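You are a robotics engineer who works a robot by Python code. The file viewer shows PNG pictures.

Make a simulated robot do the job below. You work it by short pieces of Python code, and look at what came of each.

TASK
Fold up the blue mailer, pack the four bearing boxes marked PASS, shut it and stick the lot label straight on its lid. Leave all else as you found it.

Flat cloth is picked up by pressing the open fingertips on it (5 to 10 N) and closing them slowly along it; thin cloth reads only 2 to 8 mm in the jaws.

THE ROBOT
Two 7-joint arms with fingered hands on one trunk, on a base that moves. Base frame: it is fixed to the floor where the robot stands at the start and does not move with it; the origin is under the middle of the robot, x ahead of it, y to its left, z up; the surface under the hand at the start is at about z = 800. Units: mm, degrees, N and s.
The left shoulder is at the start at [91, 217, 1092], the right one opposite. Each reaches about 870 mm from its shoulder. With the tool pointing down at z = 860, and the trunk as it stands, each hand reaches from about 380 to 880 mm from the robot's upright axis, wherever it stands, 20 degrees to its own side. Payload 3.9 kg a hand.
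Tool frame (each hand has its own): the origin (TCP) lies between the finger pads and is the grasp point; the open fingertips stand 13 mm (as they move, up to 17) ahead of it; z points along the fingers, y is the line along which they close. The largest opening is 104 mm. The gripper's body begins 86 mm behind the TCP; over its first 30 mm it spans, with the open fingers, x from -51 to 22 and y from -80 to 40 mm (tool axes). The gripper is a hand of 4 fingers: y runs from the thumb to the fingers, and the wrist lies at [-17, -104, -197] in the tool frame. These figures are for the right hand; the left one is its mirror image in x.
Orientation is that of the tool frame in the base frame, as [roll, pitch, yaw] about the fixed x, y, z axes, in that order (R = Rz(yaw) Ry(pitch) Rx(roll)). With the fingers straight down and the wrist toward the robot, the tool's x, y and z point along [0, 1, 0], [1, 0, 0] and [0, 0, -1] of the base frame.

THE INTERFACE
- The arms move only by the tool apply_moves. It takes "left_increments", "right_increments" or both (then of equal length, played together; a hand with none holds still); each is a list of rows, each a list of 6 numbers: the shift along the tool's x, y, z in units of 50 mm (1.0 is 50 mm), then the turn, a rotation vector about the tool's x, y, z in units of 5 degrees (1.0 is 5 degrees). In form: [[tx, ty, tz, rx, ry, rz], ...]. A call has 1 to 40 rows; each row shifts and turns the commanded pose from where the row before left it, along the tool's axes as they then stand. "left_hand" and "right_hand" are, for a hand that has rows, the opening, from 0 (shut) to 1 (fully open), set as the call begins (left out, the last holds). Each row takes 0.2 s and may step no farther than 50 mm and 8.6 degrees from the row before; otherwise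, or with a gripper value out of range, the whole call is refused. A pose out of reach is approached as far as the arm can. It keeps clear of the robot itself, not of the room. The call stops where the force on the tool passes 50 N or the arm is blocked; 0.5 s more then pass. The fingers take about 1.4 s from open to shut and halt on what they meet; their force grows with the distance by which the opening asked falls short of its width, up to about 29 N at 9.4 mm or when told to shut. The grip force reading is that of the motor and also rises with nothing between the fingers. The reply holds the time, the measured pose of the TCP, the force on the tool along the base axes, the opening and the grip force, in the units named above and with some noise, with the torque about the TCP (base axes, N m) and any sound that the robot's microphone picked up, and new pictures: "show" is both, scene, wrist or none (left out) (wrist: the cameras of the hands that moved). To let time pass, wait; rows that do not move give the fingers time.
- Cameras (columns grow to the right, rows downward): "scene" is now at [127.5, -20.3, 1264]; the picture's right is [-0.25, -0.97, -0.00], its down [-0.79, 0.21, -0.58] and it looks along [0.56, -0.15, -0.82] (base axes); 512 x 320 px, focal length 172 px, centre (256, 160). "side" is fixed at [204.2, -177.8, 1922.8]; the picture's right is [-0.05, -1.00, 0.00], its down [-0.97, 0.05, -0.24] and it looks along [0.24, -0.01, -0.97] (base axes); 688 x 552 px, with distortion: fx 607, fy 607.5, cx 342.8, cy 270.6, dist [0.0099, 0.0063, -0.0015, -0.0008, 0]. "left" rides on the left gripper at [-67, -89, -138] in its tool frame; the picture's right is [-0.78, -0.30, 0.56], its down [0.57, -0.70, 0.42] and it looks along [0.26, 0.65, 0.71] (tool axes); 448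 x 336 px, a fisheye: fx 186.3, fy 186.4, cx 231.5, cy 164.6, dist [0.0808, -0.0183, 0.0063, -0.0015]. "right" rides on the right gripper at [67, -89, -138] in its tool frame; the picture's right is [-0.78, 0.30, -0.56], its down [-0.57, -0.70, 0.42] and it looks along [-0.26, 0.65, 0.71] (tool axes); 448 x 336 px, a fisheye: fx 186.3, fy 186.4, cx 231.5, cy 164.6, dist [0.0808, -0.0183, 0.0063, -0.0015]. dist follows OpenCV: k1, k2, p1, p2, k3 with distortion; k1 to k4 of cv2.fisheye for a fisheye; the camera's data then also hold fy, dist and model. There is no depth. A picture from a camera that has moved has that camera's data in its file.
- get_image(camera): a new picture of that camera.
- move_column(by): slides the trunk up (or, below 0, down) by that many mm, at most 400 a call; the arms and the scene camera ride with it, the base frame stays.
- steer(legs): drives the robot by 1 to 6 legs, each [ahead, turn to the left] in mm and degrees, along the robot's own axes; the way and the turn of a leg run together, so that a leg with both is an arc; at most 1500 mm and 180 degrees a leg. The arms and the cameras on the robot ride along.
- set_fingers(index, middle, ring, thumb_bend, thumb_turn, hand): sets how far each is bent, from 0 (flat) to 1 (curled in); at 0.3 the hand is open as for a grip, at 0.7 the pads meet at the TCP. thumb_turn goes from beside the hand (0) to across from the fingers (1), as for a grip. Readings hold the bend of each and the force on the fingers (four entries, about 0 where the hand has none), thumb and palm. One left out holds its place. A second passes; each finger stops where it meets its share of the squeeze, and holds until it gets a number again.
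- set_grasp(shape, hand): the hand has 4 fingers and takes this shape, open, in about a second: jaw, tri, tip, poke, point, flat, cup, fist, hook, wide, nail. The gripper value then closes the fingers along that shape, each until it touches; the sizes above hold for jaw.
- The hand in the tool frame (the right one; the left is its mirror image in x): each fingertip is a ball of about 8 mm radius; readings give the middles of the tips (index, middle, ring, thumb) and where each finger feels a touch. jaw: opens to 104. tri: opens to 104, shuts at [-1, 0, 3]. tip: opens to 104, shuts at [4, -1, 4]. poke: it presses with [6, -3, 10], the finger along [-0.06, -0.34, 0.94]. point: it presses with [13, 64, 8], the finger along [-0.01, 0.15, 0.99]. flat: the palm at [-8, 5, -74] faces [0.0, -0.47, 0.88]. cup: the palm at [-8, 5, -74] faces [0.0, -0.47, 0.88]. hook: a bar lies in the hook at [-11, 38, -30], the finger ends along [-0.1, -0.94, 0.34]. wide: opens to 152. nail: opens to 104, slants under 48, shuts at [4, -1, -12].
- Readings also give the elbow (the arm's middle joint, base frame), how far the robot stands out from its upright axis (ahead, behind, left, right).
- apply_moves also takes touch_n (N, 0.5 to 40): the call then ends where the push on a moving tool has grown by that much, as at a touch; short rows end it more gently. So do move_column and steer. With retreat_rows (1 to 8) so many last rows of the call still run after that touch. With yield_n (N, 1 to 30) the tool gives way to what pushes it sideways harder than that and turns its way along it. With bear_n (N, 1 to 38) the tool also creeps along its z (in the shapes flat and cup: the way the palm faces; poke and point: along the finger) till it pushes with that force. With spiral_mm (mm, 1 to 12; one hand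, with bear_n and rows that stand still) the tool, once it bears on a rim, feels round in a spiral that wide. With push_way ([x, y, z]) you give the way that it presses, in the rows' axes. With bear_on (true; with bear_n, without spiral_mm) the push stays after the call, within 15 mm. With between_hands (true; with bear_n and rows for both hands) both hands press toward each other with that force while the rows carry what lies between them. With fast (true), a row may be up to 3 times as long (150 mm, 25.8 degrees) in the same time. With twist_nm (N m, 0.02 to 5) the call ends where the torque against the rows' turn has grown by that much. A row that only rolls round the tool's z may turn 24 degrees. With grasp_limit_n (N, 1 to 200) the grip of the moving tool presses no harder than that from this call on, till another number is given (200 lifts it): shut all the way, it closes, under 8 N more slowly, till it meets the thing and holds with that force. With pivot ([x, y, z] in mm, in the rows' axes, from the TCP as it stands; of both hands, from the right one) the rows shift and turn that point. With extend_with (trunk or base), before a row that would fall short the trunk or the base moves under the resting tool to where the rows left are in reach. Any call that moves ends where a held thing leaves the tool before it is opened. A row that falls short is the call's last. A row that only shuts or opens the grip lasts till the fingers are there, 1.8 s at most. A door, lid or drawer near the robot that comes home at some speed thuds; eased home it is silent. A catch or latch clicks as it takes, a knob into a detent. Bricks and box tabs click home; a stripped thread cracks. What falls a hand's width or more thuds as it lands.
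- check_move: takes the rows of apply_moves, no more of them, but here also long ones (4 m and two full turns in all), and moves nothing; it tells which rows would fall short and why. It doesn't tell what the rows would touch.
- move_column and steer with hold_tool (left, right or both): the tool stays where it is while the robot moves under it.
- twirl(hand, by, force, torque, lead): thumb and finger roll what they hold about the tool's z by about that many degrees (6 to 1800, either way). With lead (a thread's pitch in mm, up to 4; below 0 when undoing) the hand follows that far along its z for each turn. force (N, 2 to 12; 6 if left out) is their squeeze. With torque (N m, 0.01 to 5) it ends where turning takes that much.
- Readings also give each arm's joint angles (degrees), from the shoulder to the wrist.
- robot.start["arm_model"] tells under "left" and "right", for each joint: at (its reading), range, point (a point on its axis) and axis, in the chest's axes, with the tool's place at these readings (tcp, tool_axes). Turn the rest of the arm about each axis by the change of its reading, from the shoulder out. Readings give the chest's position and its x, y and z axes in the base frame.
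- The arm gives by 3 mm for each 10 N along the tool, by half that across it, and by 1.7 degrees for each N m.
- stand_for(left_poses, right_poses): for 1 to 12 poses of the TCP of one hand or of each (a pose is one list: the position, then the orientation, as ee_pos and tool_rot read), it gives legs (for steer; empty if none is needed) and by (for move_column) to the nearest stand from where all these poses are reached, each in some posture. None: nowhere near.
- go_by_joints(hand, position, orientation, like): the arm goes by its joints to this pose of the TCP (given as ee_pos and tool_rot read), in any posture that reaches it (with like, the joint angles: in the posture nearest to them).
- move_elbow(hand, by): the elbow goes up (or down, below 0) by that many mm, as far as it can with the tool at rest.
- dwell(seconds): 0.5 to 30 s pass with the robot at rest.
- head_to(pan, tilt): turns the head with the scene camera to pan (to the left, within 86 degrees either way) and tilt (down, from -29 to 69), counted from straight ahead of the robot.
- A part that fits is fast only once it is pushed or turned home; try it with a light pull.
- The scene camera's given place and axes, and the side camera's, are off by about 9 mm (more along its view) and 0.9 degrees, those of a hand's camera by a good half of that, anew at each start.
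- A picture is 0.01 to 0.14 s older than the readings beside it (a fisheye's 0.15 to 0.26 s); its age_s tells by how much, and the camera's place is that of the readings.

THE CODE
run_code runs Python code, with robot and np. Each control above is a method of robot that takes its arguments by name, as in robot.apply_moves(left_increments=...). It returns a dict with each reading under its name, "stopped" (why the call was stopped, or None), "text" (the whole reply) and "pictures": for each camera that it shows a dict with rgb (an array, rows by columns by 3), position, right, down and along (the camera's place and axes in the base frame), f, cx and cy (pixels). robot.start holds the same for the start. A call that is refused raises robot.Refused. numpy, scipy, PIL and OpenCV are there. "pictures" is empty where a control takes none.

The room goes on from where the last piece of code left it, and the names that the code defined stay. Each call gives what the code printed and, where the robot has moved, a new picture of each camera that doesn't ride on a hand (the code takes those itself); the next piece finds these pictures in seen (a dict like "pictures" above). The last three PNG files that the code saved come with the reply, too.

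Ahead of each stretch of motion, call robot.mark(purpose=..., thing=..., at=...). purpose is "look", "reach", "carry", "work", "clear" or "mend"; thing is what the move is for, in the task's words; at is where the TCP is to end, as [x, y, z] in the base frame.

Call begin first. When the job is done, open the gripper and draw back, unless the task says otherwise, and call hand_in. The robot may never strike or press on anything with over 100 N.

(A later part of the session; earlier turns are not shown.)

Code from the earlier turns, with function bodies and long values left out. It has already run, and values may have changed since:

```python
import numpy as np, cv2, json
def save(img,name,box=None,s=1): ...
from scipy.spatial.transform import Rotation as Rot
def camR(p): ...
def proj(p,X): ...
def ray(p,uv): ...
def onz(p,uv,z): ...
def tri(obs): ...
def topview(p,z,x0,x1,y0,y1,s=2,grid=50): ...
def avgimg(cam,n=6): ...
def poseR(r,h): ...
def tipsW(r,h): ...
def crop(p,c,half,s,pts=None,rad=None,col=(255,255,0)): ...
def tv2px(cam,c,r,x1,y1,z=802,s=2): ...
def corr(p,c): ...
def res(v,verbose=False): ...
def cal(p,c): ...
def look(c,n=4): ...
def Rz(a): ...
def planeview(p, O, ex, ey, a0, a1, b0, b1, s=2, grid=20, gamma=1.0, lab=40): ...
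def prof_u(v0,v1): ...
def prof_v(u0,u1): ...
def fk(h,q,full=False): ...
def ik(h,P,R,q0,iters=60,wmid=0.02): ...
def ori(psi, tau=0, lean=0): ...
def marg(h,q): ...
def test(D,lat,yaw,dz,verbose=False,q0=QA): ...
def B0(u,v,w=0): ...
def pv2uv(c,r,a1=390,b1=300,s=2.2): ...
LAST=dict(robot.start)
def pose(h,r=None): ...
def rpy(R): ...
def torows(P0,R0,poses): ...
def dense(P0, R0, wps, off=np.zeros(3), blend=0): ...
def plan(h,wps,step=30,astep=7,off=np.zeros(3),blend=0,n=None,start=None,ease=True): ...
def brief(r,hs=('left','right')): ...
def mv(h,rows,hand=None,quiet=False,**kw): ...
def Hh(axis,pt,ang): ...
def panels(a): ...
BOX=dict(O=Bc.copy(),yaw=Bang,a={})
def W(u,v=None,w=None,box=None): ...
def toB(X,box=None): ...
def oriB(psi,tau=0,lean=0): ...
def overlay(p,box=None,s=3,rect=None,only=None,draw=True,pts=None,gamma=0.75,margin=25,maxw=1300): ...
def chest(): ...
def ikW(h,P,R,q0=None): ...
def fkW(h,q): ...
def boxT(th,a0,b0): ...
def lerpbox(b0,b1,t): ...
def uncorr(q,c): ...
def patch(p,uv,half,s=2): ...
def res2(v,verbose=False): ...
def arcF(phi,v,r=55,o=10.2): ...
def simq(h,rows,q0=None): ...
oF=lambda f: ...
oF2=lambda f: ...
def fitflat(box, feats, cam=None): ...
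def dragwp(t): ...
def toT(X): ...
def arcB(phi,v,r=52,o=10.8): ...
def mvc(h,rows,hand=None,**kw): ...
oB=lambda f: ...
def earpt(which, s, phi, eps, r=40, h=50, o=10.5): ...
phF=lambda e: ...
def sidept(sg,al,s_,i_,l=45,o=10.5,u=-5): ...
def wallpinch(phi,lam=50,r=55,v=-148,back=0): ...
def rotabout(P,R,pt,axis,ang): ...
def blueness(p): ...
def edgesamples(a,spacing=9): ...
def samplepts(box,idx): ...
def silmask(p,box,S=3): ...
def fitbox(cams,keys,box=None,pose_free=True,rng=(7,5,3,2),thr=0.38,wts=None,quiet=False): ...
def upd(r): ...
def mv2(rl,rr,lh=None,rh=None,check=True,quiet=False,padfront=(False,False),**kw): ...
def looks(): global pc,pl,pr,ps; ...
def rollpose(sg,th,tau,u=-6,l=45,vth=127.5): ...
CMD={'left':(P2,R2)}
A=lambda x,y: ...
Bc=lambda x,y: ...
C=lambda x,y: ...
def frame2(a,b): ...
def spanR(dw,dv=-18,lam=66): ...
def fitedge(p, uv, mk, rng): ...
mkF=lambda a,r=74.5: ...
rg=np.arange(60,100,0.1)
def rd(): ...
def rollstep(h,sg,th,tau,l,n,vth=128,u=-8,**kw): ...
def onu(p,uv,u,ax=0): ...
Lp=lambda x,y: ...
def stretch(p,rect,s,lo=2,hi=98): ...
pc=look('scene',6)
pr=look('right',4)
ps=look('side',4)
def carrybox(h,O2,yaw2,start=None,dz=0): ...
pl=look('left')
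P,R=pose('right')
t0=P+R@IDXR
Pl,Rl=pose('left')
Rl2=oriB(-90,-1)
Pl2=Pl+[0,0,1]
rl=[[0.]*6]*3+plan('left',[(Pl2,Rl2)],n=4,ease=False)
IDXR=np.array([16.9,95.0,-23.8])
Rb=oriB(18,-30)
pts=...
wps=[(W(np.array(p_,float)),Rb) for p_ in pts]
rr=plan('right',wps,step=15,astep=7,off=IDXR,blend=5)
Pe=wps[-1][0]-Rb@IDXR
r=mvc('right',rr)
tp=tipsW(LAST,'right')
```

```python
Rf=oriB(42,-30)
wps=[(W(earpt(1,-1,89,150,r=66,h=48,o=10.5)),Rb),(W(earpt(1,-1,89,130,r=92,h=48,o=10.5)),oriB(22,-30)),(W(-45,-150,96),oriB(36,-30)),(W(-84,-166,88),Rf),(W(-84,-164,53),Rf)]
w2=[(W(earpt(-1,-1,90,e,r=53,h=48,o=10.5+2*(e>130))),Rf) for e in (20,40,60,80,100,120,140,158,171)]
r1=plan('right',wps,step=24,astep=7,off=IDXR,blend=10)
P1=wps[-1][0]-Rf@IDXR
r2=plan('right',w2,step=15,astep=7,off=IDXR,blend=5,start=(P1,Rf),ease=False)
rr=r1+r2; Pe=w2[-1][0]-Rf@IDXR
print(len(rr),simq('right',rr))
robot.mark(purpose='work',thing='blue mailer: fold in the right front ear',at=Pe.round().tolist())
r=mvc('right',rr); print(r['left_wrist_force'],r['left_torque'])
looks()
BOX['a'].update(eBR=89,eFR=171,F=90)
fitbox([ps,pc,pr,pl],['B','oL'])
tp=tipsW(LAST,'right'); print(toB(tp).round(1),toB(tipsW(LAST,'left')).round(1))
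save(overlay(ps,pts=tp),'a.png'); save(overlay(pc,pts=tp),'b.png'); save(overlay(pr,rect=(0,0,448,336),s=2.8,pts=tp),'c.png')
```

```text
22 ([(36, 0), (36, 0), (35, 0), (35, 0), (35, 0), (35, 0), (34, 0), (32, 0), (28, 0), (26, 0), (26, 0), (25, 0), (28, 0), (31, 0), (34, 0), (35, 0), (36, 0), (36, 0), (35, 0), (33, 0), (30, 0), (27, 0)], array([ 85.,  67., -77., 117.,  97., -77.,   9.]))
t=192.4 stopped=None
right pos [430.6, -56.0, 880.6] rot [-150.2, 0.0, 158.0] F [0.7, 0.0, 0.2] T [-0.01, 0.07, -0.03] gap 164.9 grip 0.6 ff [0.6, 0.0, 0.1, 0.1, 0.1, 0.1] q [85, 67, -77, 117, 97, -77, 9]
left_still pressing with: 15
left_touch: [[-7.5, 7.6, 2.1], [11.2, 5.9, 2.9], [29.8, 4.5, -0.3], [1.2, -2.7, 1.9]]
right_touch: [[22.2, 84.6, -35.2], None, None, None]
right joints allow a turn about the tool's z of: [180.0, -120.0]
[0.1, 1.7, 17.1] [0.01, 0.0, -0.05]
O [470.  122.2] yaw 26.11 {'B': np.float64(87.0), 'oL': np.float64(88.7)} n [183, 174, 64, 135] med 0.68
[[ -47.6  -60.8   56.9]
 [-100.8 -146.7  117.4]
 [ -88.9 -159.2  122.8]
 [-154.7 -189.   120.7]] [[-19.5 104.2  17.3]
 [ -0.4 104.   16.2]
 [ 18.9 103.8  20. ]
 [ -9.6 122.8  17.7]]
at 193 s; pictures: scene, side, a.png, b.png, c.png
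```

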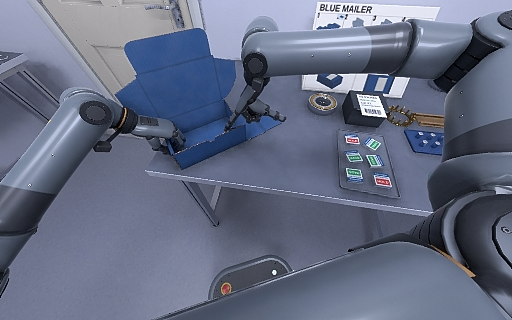

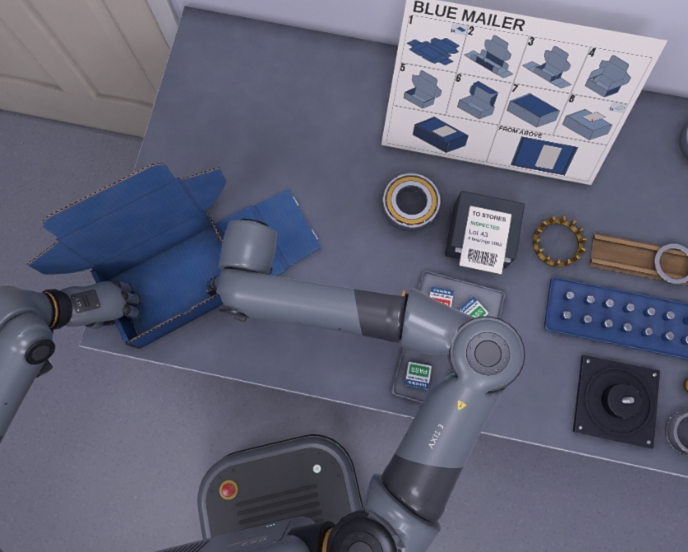

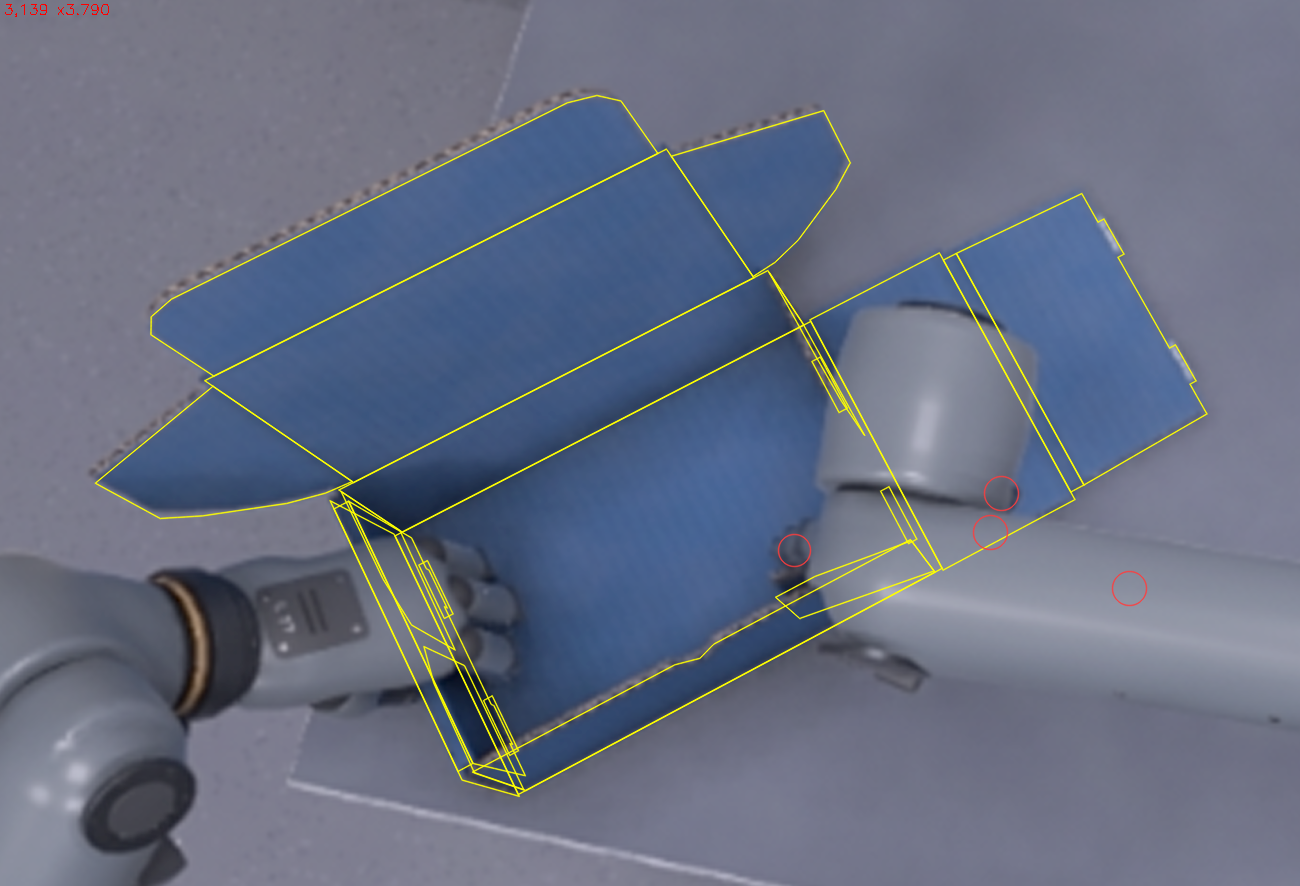

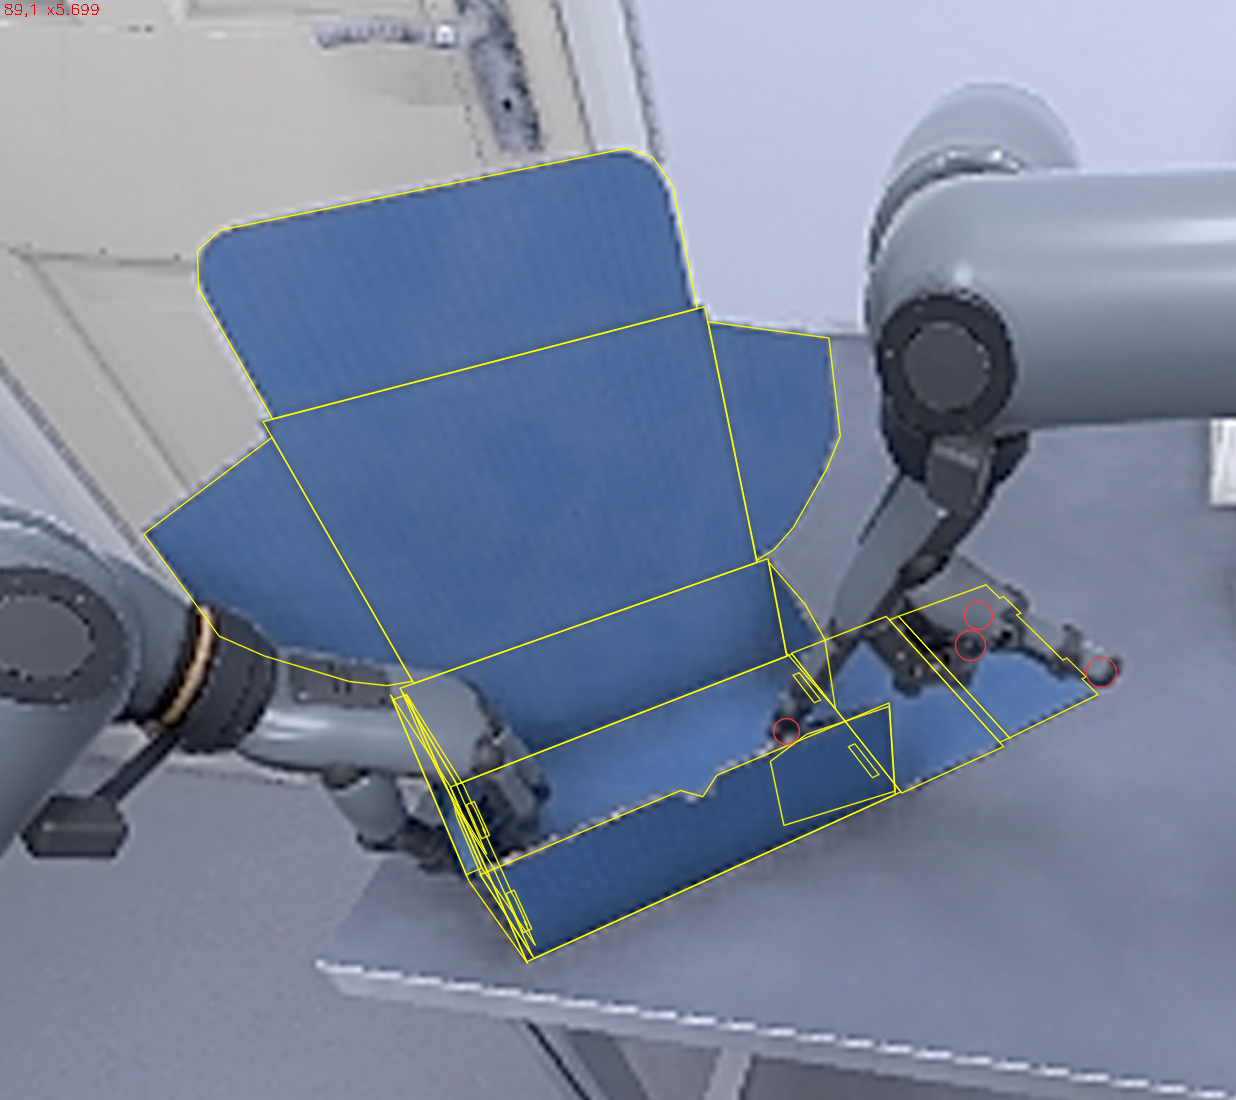

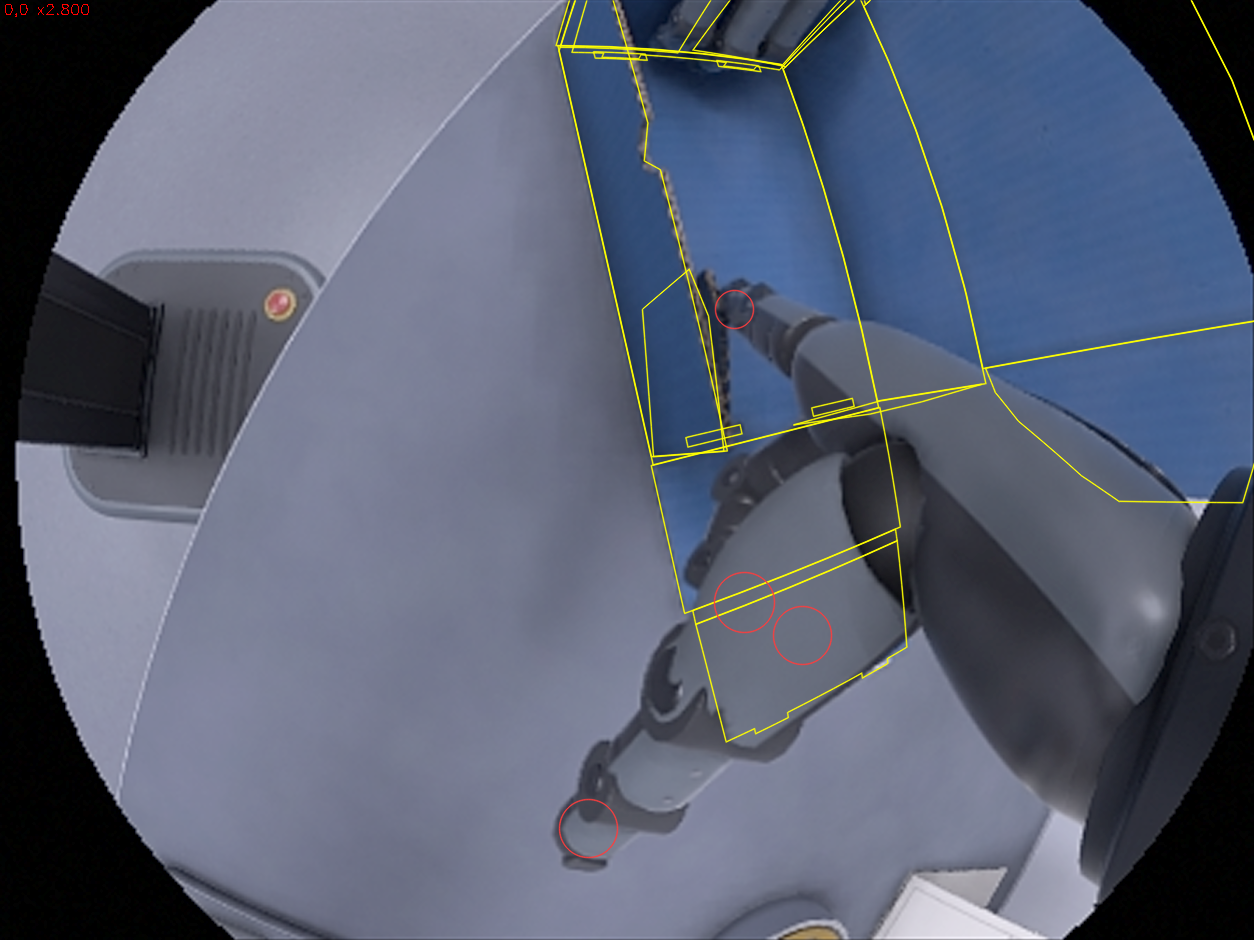

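```python
Pc=Pe.copy(); Rc=Rf.copy(); Bx=Rz(BOX['yaw'])
t0=Pc+Rc@IDXR
wps=[(t0+Bx@[-6,-1,-2],Rf),(W(earpt(-1,-1,90,150,r=68,h=48,o=11)),Rf),(W(earpt(-1,-1,90,125,r=104,h=48,o=11)),Rf)]
r1=plan('right',wps[:1],n=1,ease=False,off=IDXR,start=(Pc,Rc)); P1=wps[0][0]-Rf@IDXR
r1+=[[0.]*6]+plan('right',wps[1:],step=20,off=IDXR,start=(P1,Rf),ease=False,blend=8); P1=wps[-1][0]-Rf@IDXR
# left: turn the box to yaw 14 and tilt it about its left bottom edge
Pl,Rl=pose('left'); Plc=Pl+[0,0,-4.5]
Pn,Rn,NB=carrybox('left',(455,112),14.0)
piv=W(0,117.3,-2.3,box=NB); uax=Rz(NB['yaw'])[:,0]
Pt,Rt=rotabout(Pn+[0,0,-1],Rn,piv,-uax,14)
rl=plan('left',[(Pn+[0,0,0.5],Rn),(Pt,Rt)],step=10,astep=3,start=(Plc,Rl))
MIDR=np.array([-11.3,82.5,-11.9])
Ra=ori(NB['yaw']+78,0)
wps2=[(W(-15,-190,135,box=NB),ori(NB['yaw']+65,-15)),(W(-5,-300,105,box=NB),Ra),(W(-5,-298,70,box=NB),Ra)]
r2=plan('right',wps2,step=30,astep=7,off=MIDR,start=(P1,Rf),blend=20,n=max(len(rl),13))
P2=wps2[-1][0]-Ra@MIDR
print(len(r1),len(rl),len(r2),simq('right',r1+r2),simq('left',rl))
print('thumb',(P2+Ra@[0,-85,-12]).round(),'wrist',(P2+Ra@[-17,-104,-197]).round(), 'tilt check',toB(piv+Rot.from_rotvec(-uax*np.radians(10)).as_matrix()@(W(0,-273,0,box=NB)-piv),box=NB).round())
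robot.mark(purpose='work',thing='blue mailer: fold in the right front ear',at=P1.round().tolist())
r=mvc('right',r1)
robot.mark(purpose='reach',thing='blue mailer: tilt it and reach under the right side flap',at=P2.round().tolist())
r=mv2(rl,r2,rh=1.0); CMD['left']=(Pt,Rt); CMD['right']=(P2,Ra); LFLAT=(Pn,Rn)
print(r['right_shape'],r['right_fingertips'])
BOX.update(NB); BOX['a'].update(eFR=89,eBR=90)
looks()
tp=tipsW(LAST,'right')
save(overlay(ps,pts=tp),'a.png'); save(overlay(pc,pts=tp),'b.png'); save(overlay(pr,rect=(0,0,448,336),s=2.8,pts=tp),'c.png')
```

```text
6 11 13 ([(25, 0), (25, 0), (29, 0), (31, 0), (33, 0), (34, 0), (34, 0), (31, 0), (29, 0), (27, 0), (28, 0), (30, 0), (33, 0), (36, 0), (33, 0), (31, 0), (30, 0), (31, 0), (31, 0)], array([ 33.,  76., -21.,  93., 114., -84., -63.])) ([(29, 0), (30, 0), (32, 0), (34, 0), (35, 0), (36, 0), (36, 0), (37, 0), (37, 0), (38, 0), (38, 0)], array([ 33.,  56., -24., 106., 105., -74., -54.]))
thumb [ 517. -346.  872.] wrist [ 534. -365. 1057.] tilt check [  -0. -267.   68.]
t=194.4 stopped=None
right pos [463.5, -67.6, 931.3] rot [-150.2, -0.1, 158.2] F [-1.2, 0.1, 0.0] T [-0.01, -0.01, -0.01] gap 157.4 grip 0.0 ff [0.1, 0.0, 0.0, 0.1, 0.0, 0.0] q [88, 67, -74, 109, 103, -83, 2]
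left_still pressing with: 15
left_touch: [[-7.7, 6.7, 3.7], [10.5, 5.3, 2.8], [30.3, 4.2, 0.3], [0.7, -2.6, 2.4]]
right joints allow a turn about the tool's z of: [180.0, -90.0]
t=198.0 stopped=None
left pos [413.8, 224.9, 821.4] rot [167.1, -1.4, 9.6] F [-5.4, -2.5, 10.4] T [0.09, 0.0, 0.08] gap 7.2 grip 29.2 ff [19.6, 8.3, 1.8, 0.0, 29.2, 0.0] q [28, 48, -17, 106, 98, -81, -52]
right pos [512.2, -261.5, 858.9] rot [179.9, 0.1, -178.2] F [0.0, -0.7, -0.1] T [-0.02, -0.01, -0.03] gap 151.6 grip 0.1 ff [0.0, 0.1, 0.1, 0.0, 0.0, 0.0] q [64, 89, -66, 92, 134, -70, -72]
left_touch: [[-8.5, 10.7, 2.7], [10.5, 6.3, 4.0], [28.4, 2.5, -2.9], [-0.1, -1.5, 2.1]]
left joints allow a turn about the tool's z of: [140.0, -140.0]
right joints allow a turn about the tool's z of: [210.0, -120.0]
wide [[14.8, 81.8, -13.5], [-10.6, 83.8, -13.1], [-36.8, 82.5, -17.1], [-0.2, -84.1, -14.6]]
at 198 s; pictures: scene, side, a.png, b.png, c.png
```

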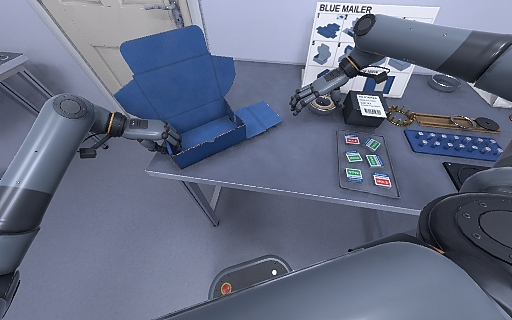

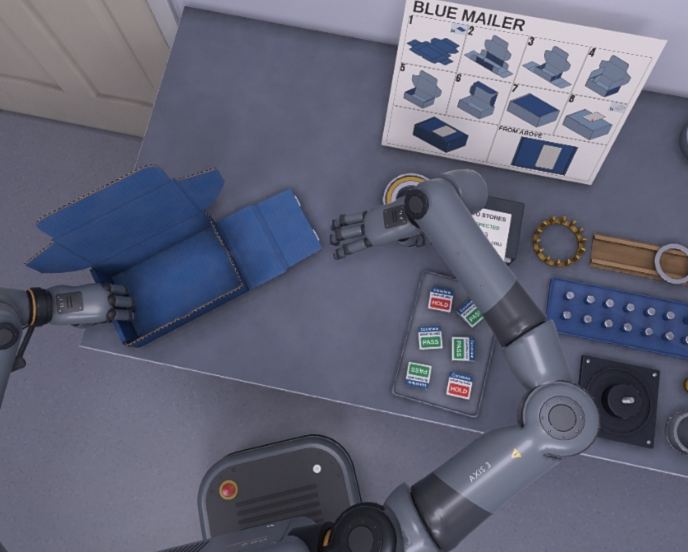

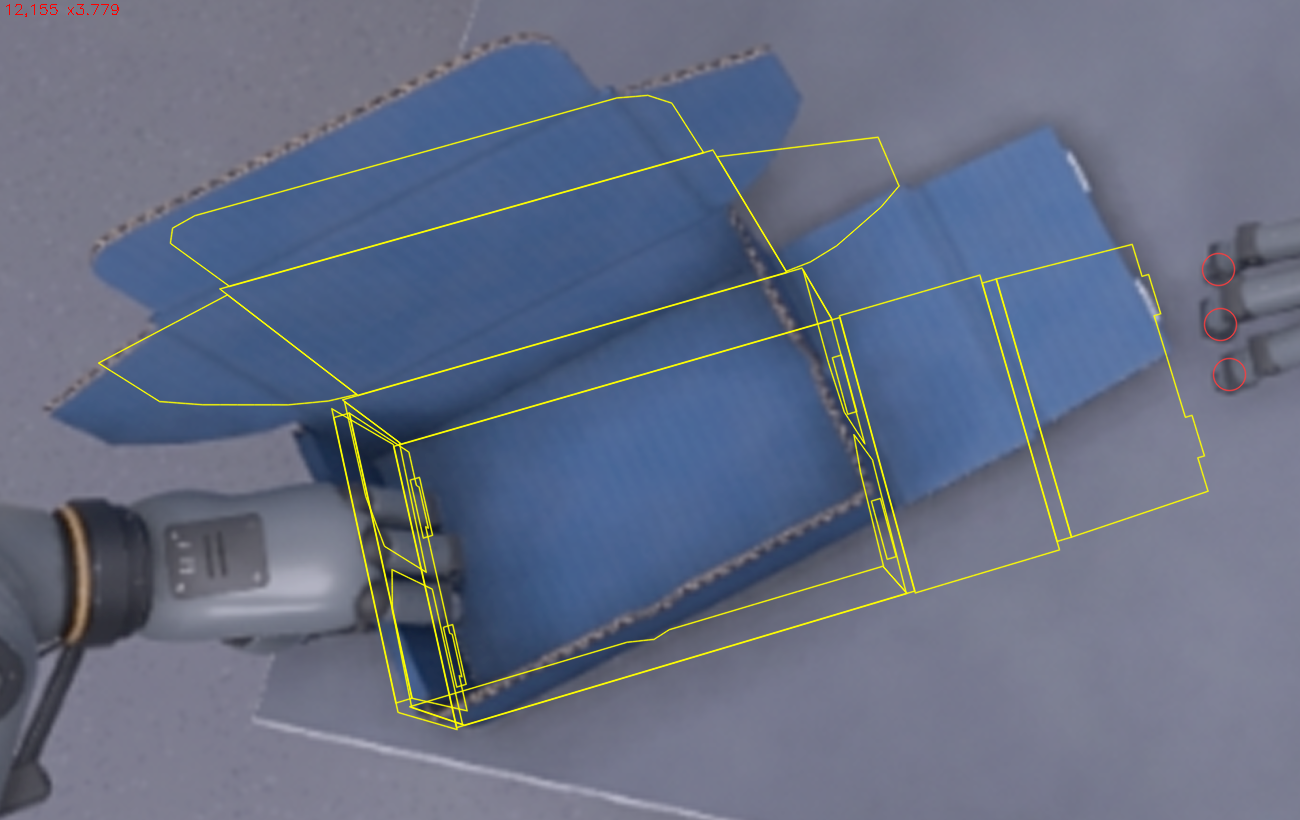

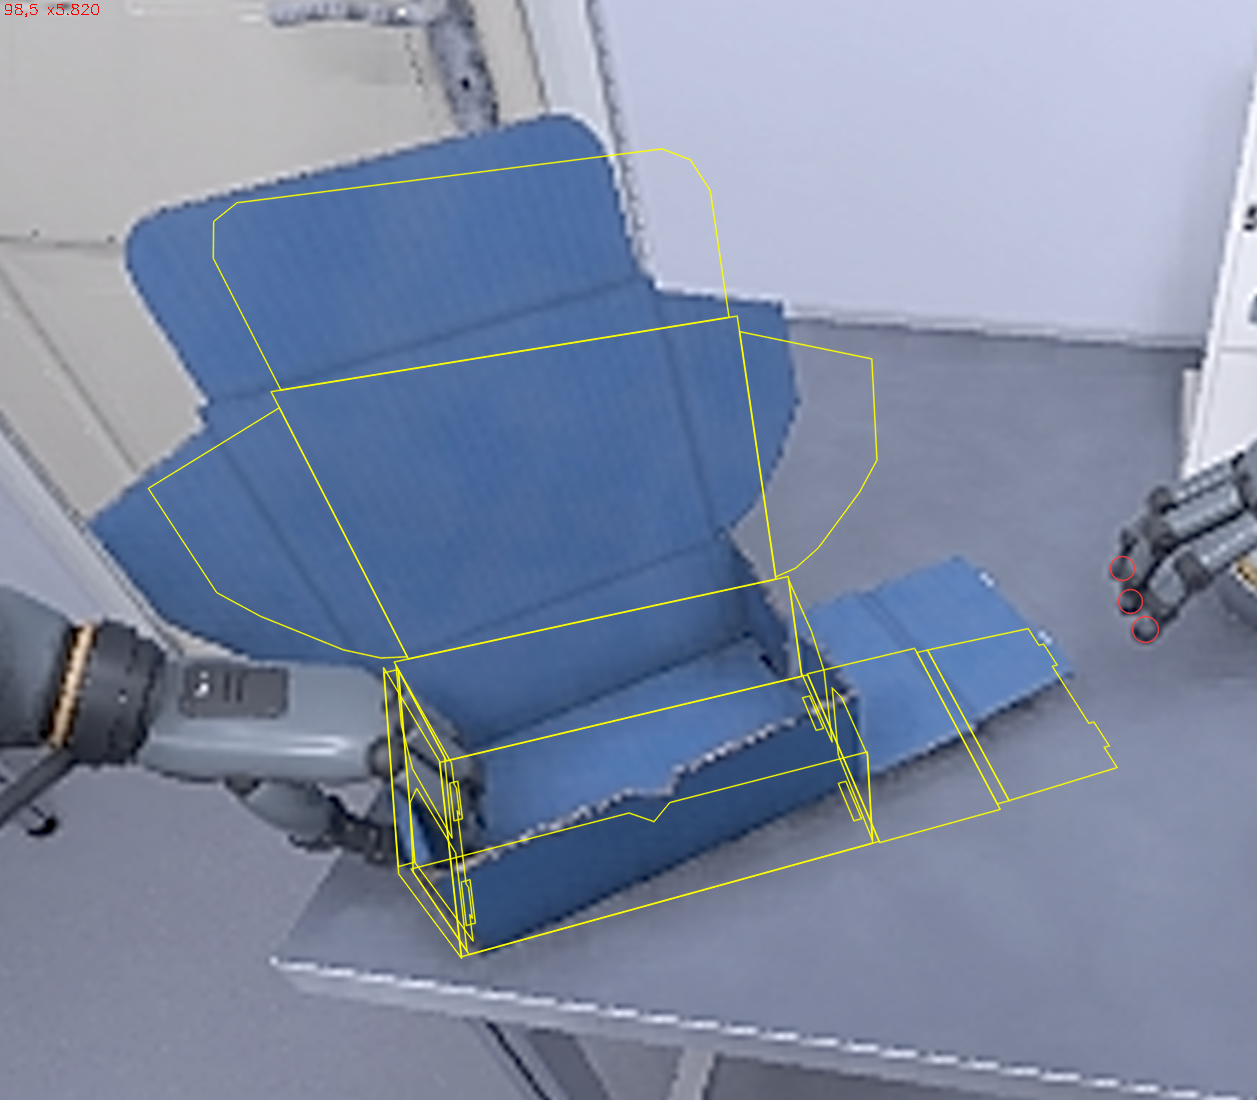

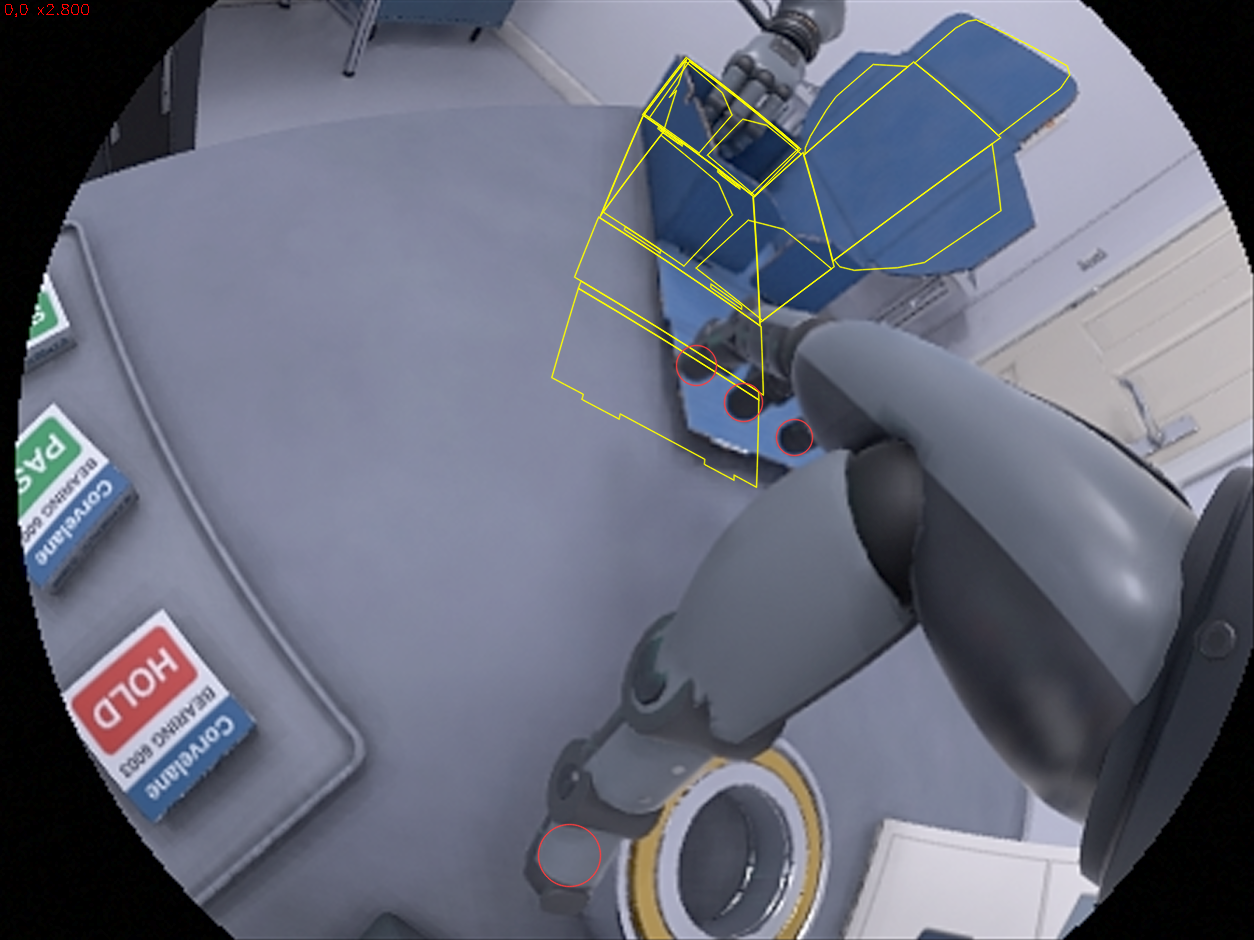

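```python
_panels0=panels
def panels(a):
    pn=_panels0(a); t=a.get('tilt',0.0); t2=a.get('pitch',0.0)
    if abs(t)<1e-9 and abs(t2)<1e-9 and abs(a.get('lift',0.0))<1e-9: return pn
    Q=Rot.from_rotvec([-np.radians(t),np.radians(t2),0]).as_matrix(); c=np.array([0,117.3,-2.3])
    return {k:(q-c)@Q.T+c+[0,0,a.get('lift',0.0)] for k,q in pn.items()}
BOX['O']=np.array([472,118,802.3]); BOX['yaw']=24.5; BOX['a'].update(tilt=2.0,oR=0.0)
fitbox([ps,pc,pr,pl],['tilt','B','oR'],rng=(12,8,5,3,2))
print(toB(tipsW(LAST,'left')).round(1), CMD['left'][0].round(1),pose('left')[0])
save(overlay(ps,pts=tp),'a.png'); save(overlay(pl,rect=(0,0,448,336),s=2.8),'b.png'); save(overlay(pr,rect=(180,0,400,200),s=5,pts=tp),'c.png')
```

```text
O [470.3 121.2] yaw 24.79 {'tilt': np.float64(2.3), 'B': np.float64(86.9), 'oR': np.float64(2.4)} n [201, 199, 207, 99] med 0.72
[[-19.1 105.   17.4]
 [  0.2 104.4  17.7]
 [ 19.4 104.4  21.9]
 [ -8.  123.8  17.5]] [416.2 226.4 820.8] [413.8 224.9 821.4]
at 198 s; pictures: a.png, b.png, c.png
```

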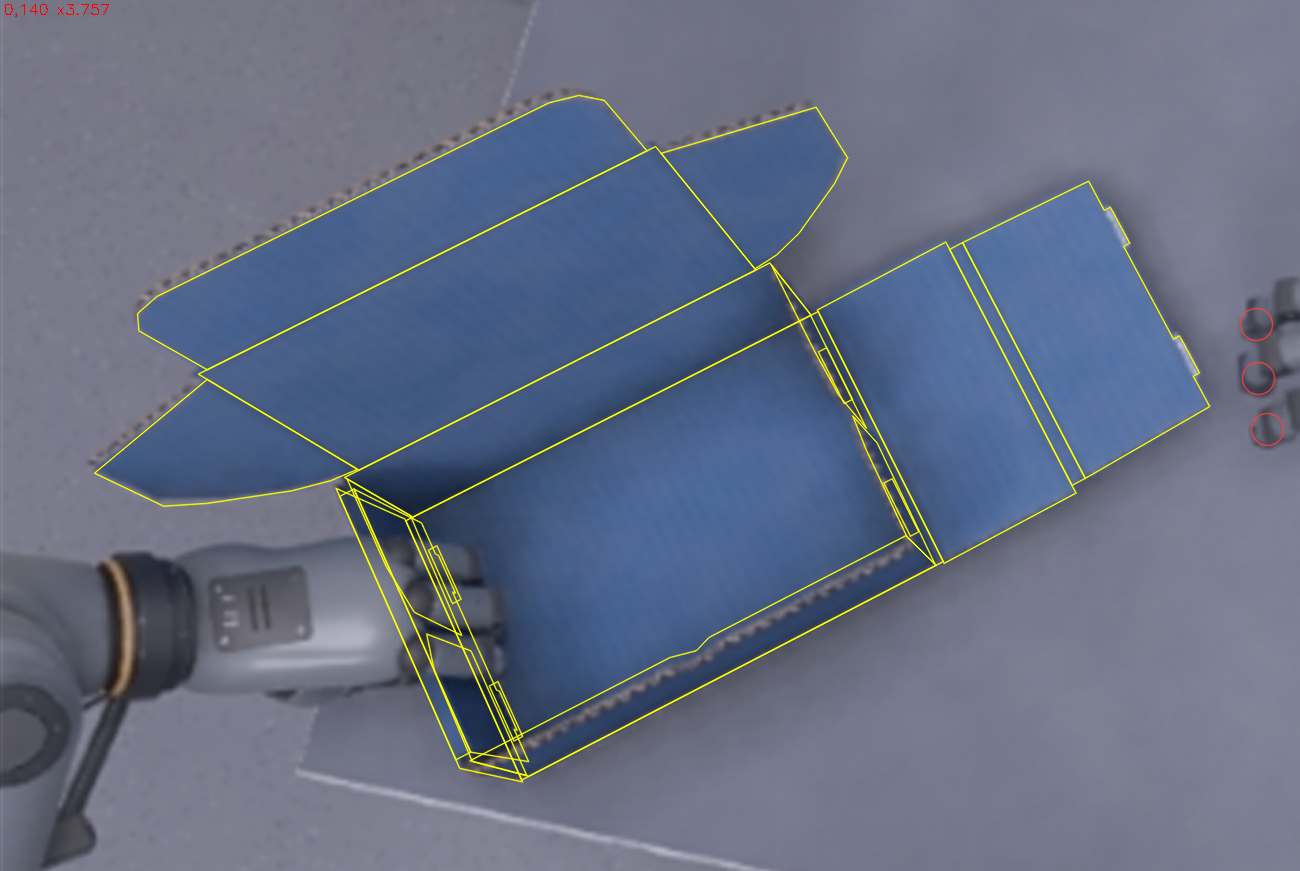

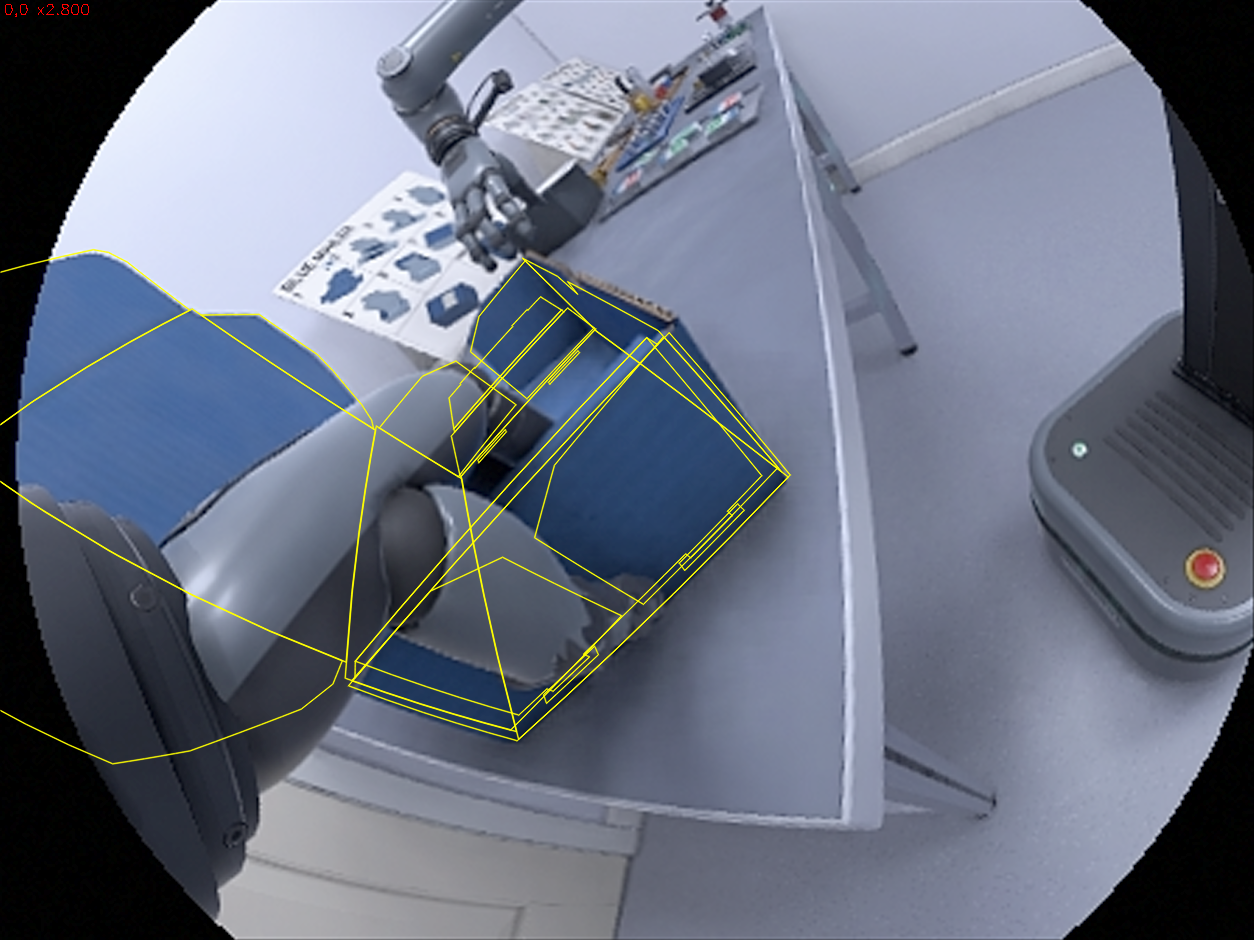

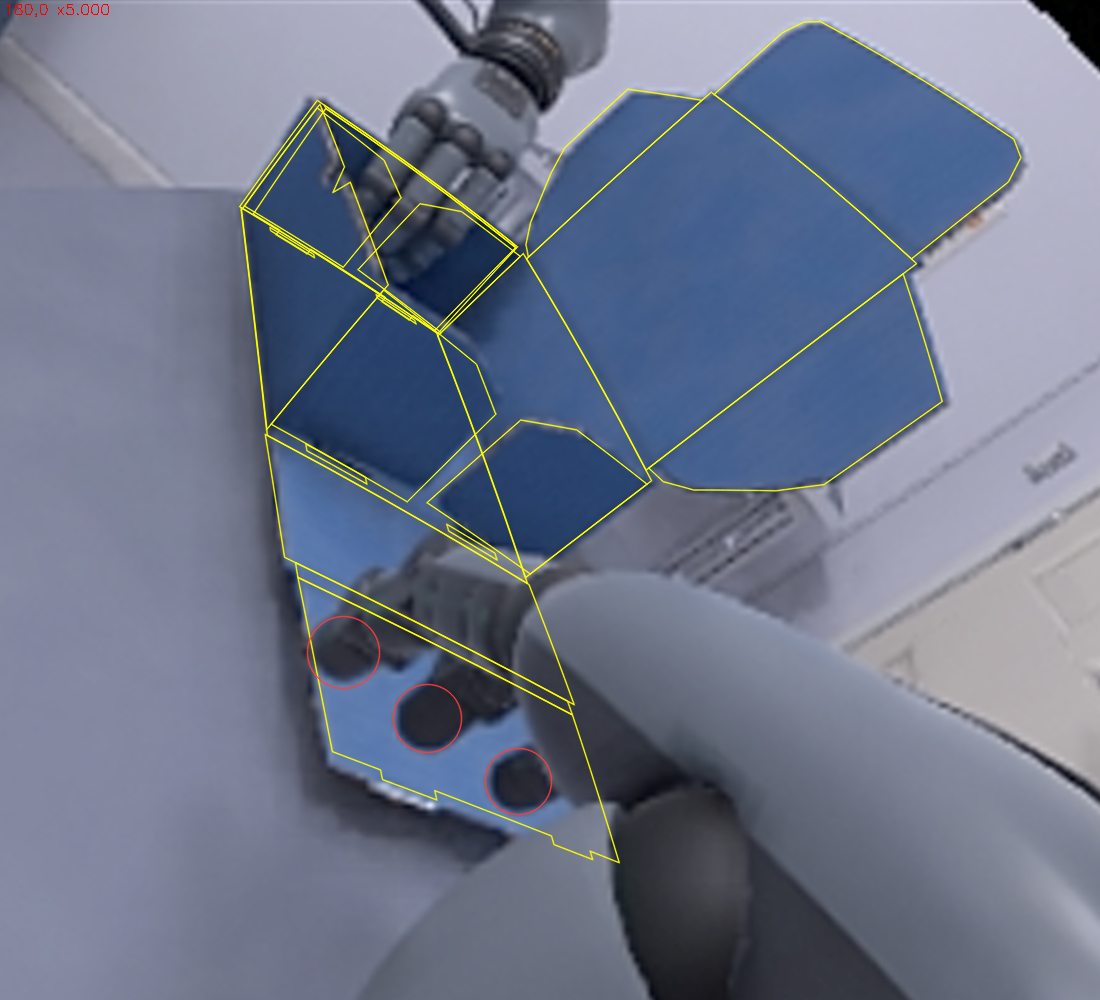

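```python
Pt,Rt=CMD['left']
Pu,Ru=rotabout(Pt+[0,0,7],Rt,piv+[0,0,2],-uax,7)
rl=plan('left',[(Pt+[0,0,6],Rt),(Pu,Ru)],n=5,ease=False,start=(Pt,Rt))
robot.mark(purpose='work',thing='blue mailer: tilt it to lift the right side flap',at=Pu.round().tolist())
r=mvc('left',rl); CMD['left']=(Pu,Ru)
looks()
BOX['O']=np.array([460,114,802.3]); BOX['yaw']=17; BOX['a'].update(tilt=8.0,oR=0.0,F=87.5)
fitbox([ps,pc,pr,pl],['tilt','B','oR','pitch'],rng=(16,12,8,5,3,2))
tp=tipsW(LAST,'right'); print(toB(tp).round(1))
save(overlay(ps,pts=tp),'a.png'); save(overlay(pc,pts=tp),'b.png'); save(overlay(pr,rect=(180,0,400,200),s=5,pts=tp),'c.png')
```

```text
t=200.1 stopped=None
left pos [415.8, 229.7, 824.4] rot [160.1, -1.6, 9.9] F [1.0, -0.4, -0.6] T [0.12, 0.0, 0.06] gap 7.2 grip 29.3 ff [15.4, 8.8, 3.7, 0.0, 28.2, 0.1] q [25, 46, -13, 104, 102, -80, -57]
left_touch: [[-9.0, 8.5, 3.0], [10.1, 5.9, 2.1], [29.4, 2.7, -1.0], [1.1, -2.4, 3.0]]
left joints allow a turn about the tool's z of: [140.0, -190.0]
O [462.  118.4] yaw 18.42 {'tilt': np.float64(8.2), 'B': np.float64(85.8), 'oR': np.float64(2.8), 'pitch': np.float64(0.0)} n [209, 199, 199, 113] med 0.63
[[ -62.  -293.1   71. ]
 [ -37.  -298.4   70.6]
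 [ -12.3 -307.1   74.6]
 [ -95.  -456.3   72.1]]
at 200 s; pictures: scene, side, a.png, b.png, c.png
```

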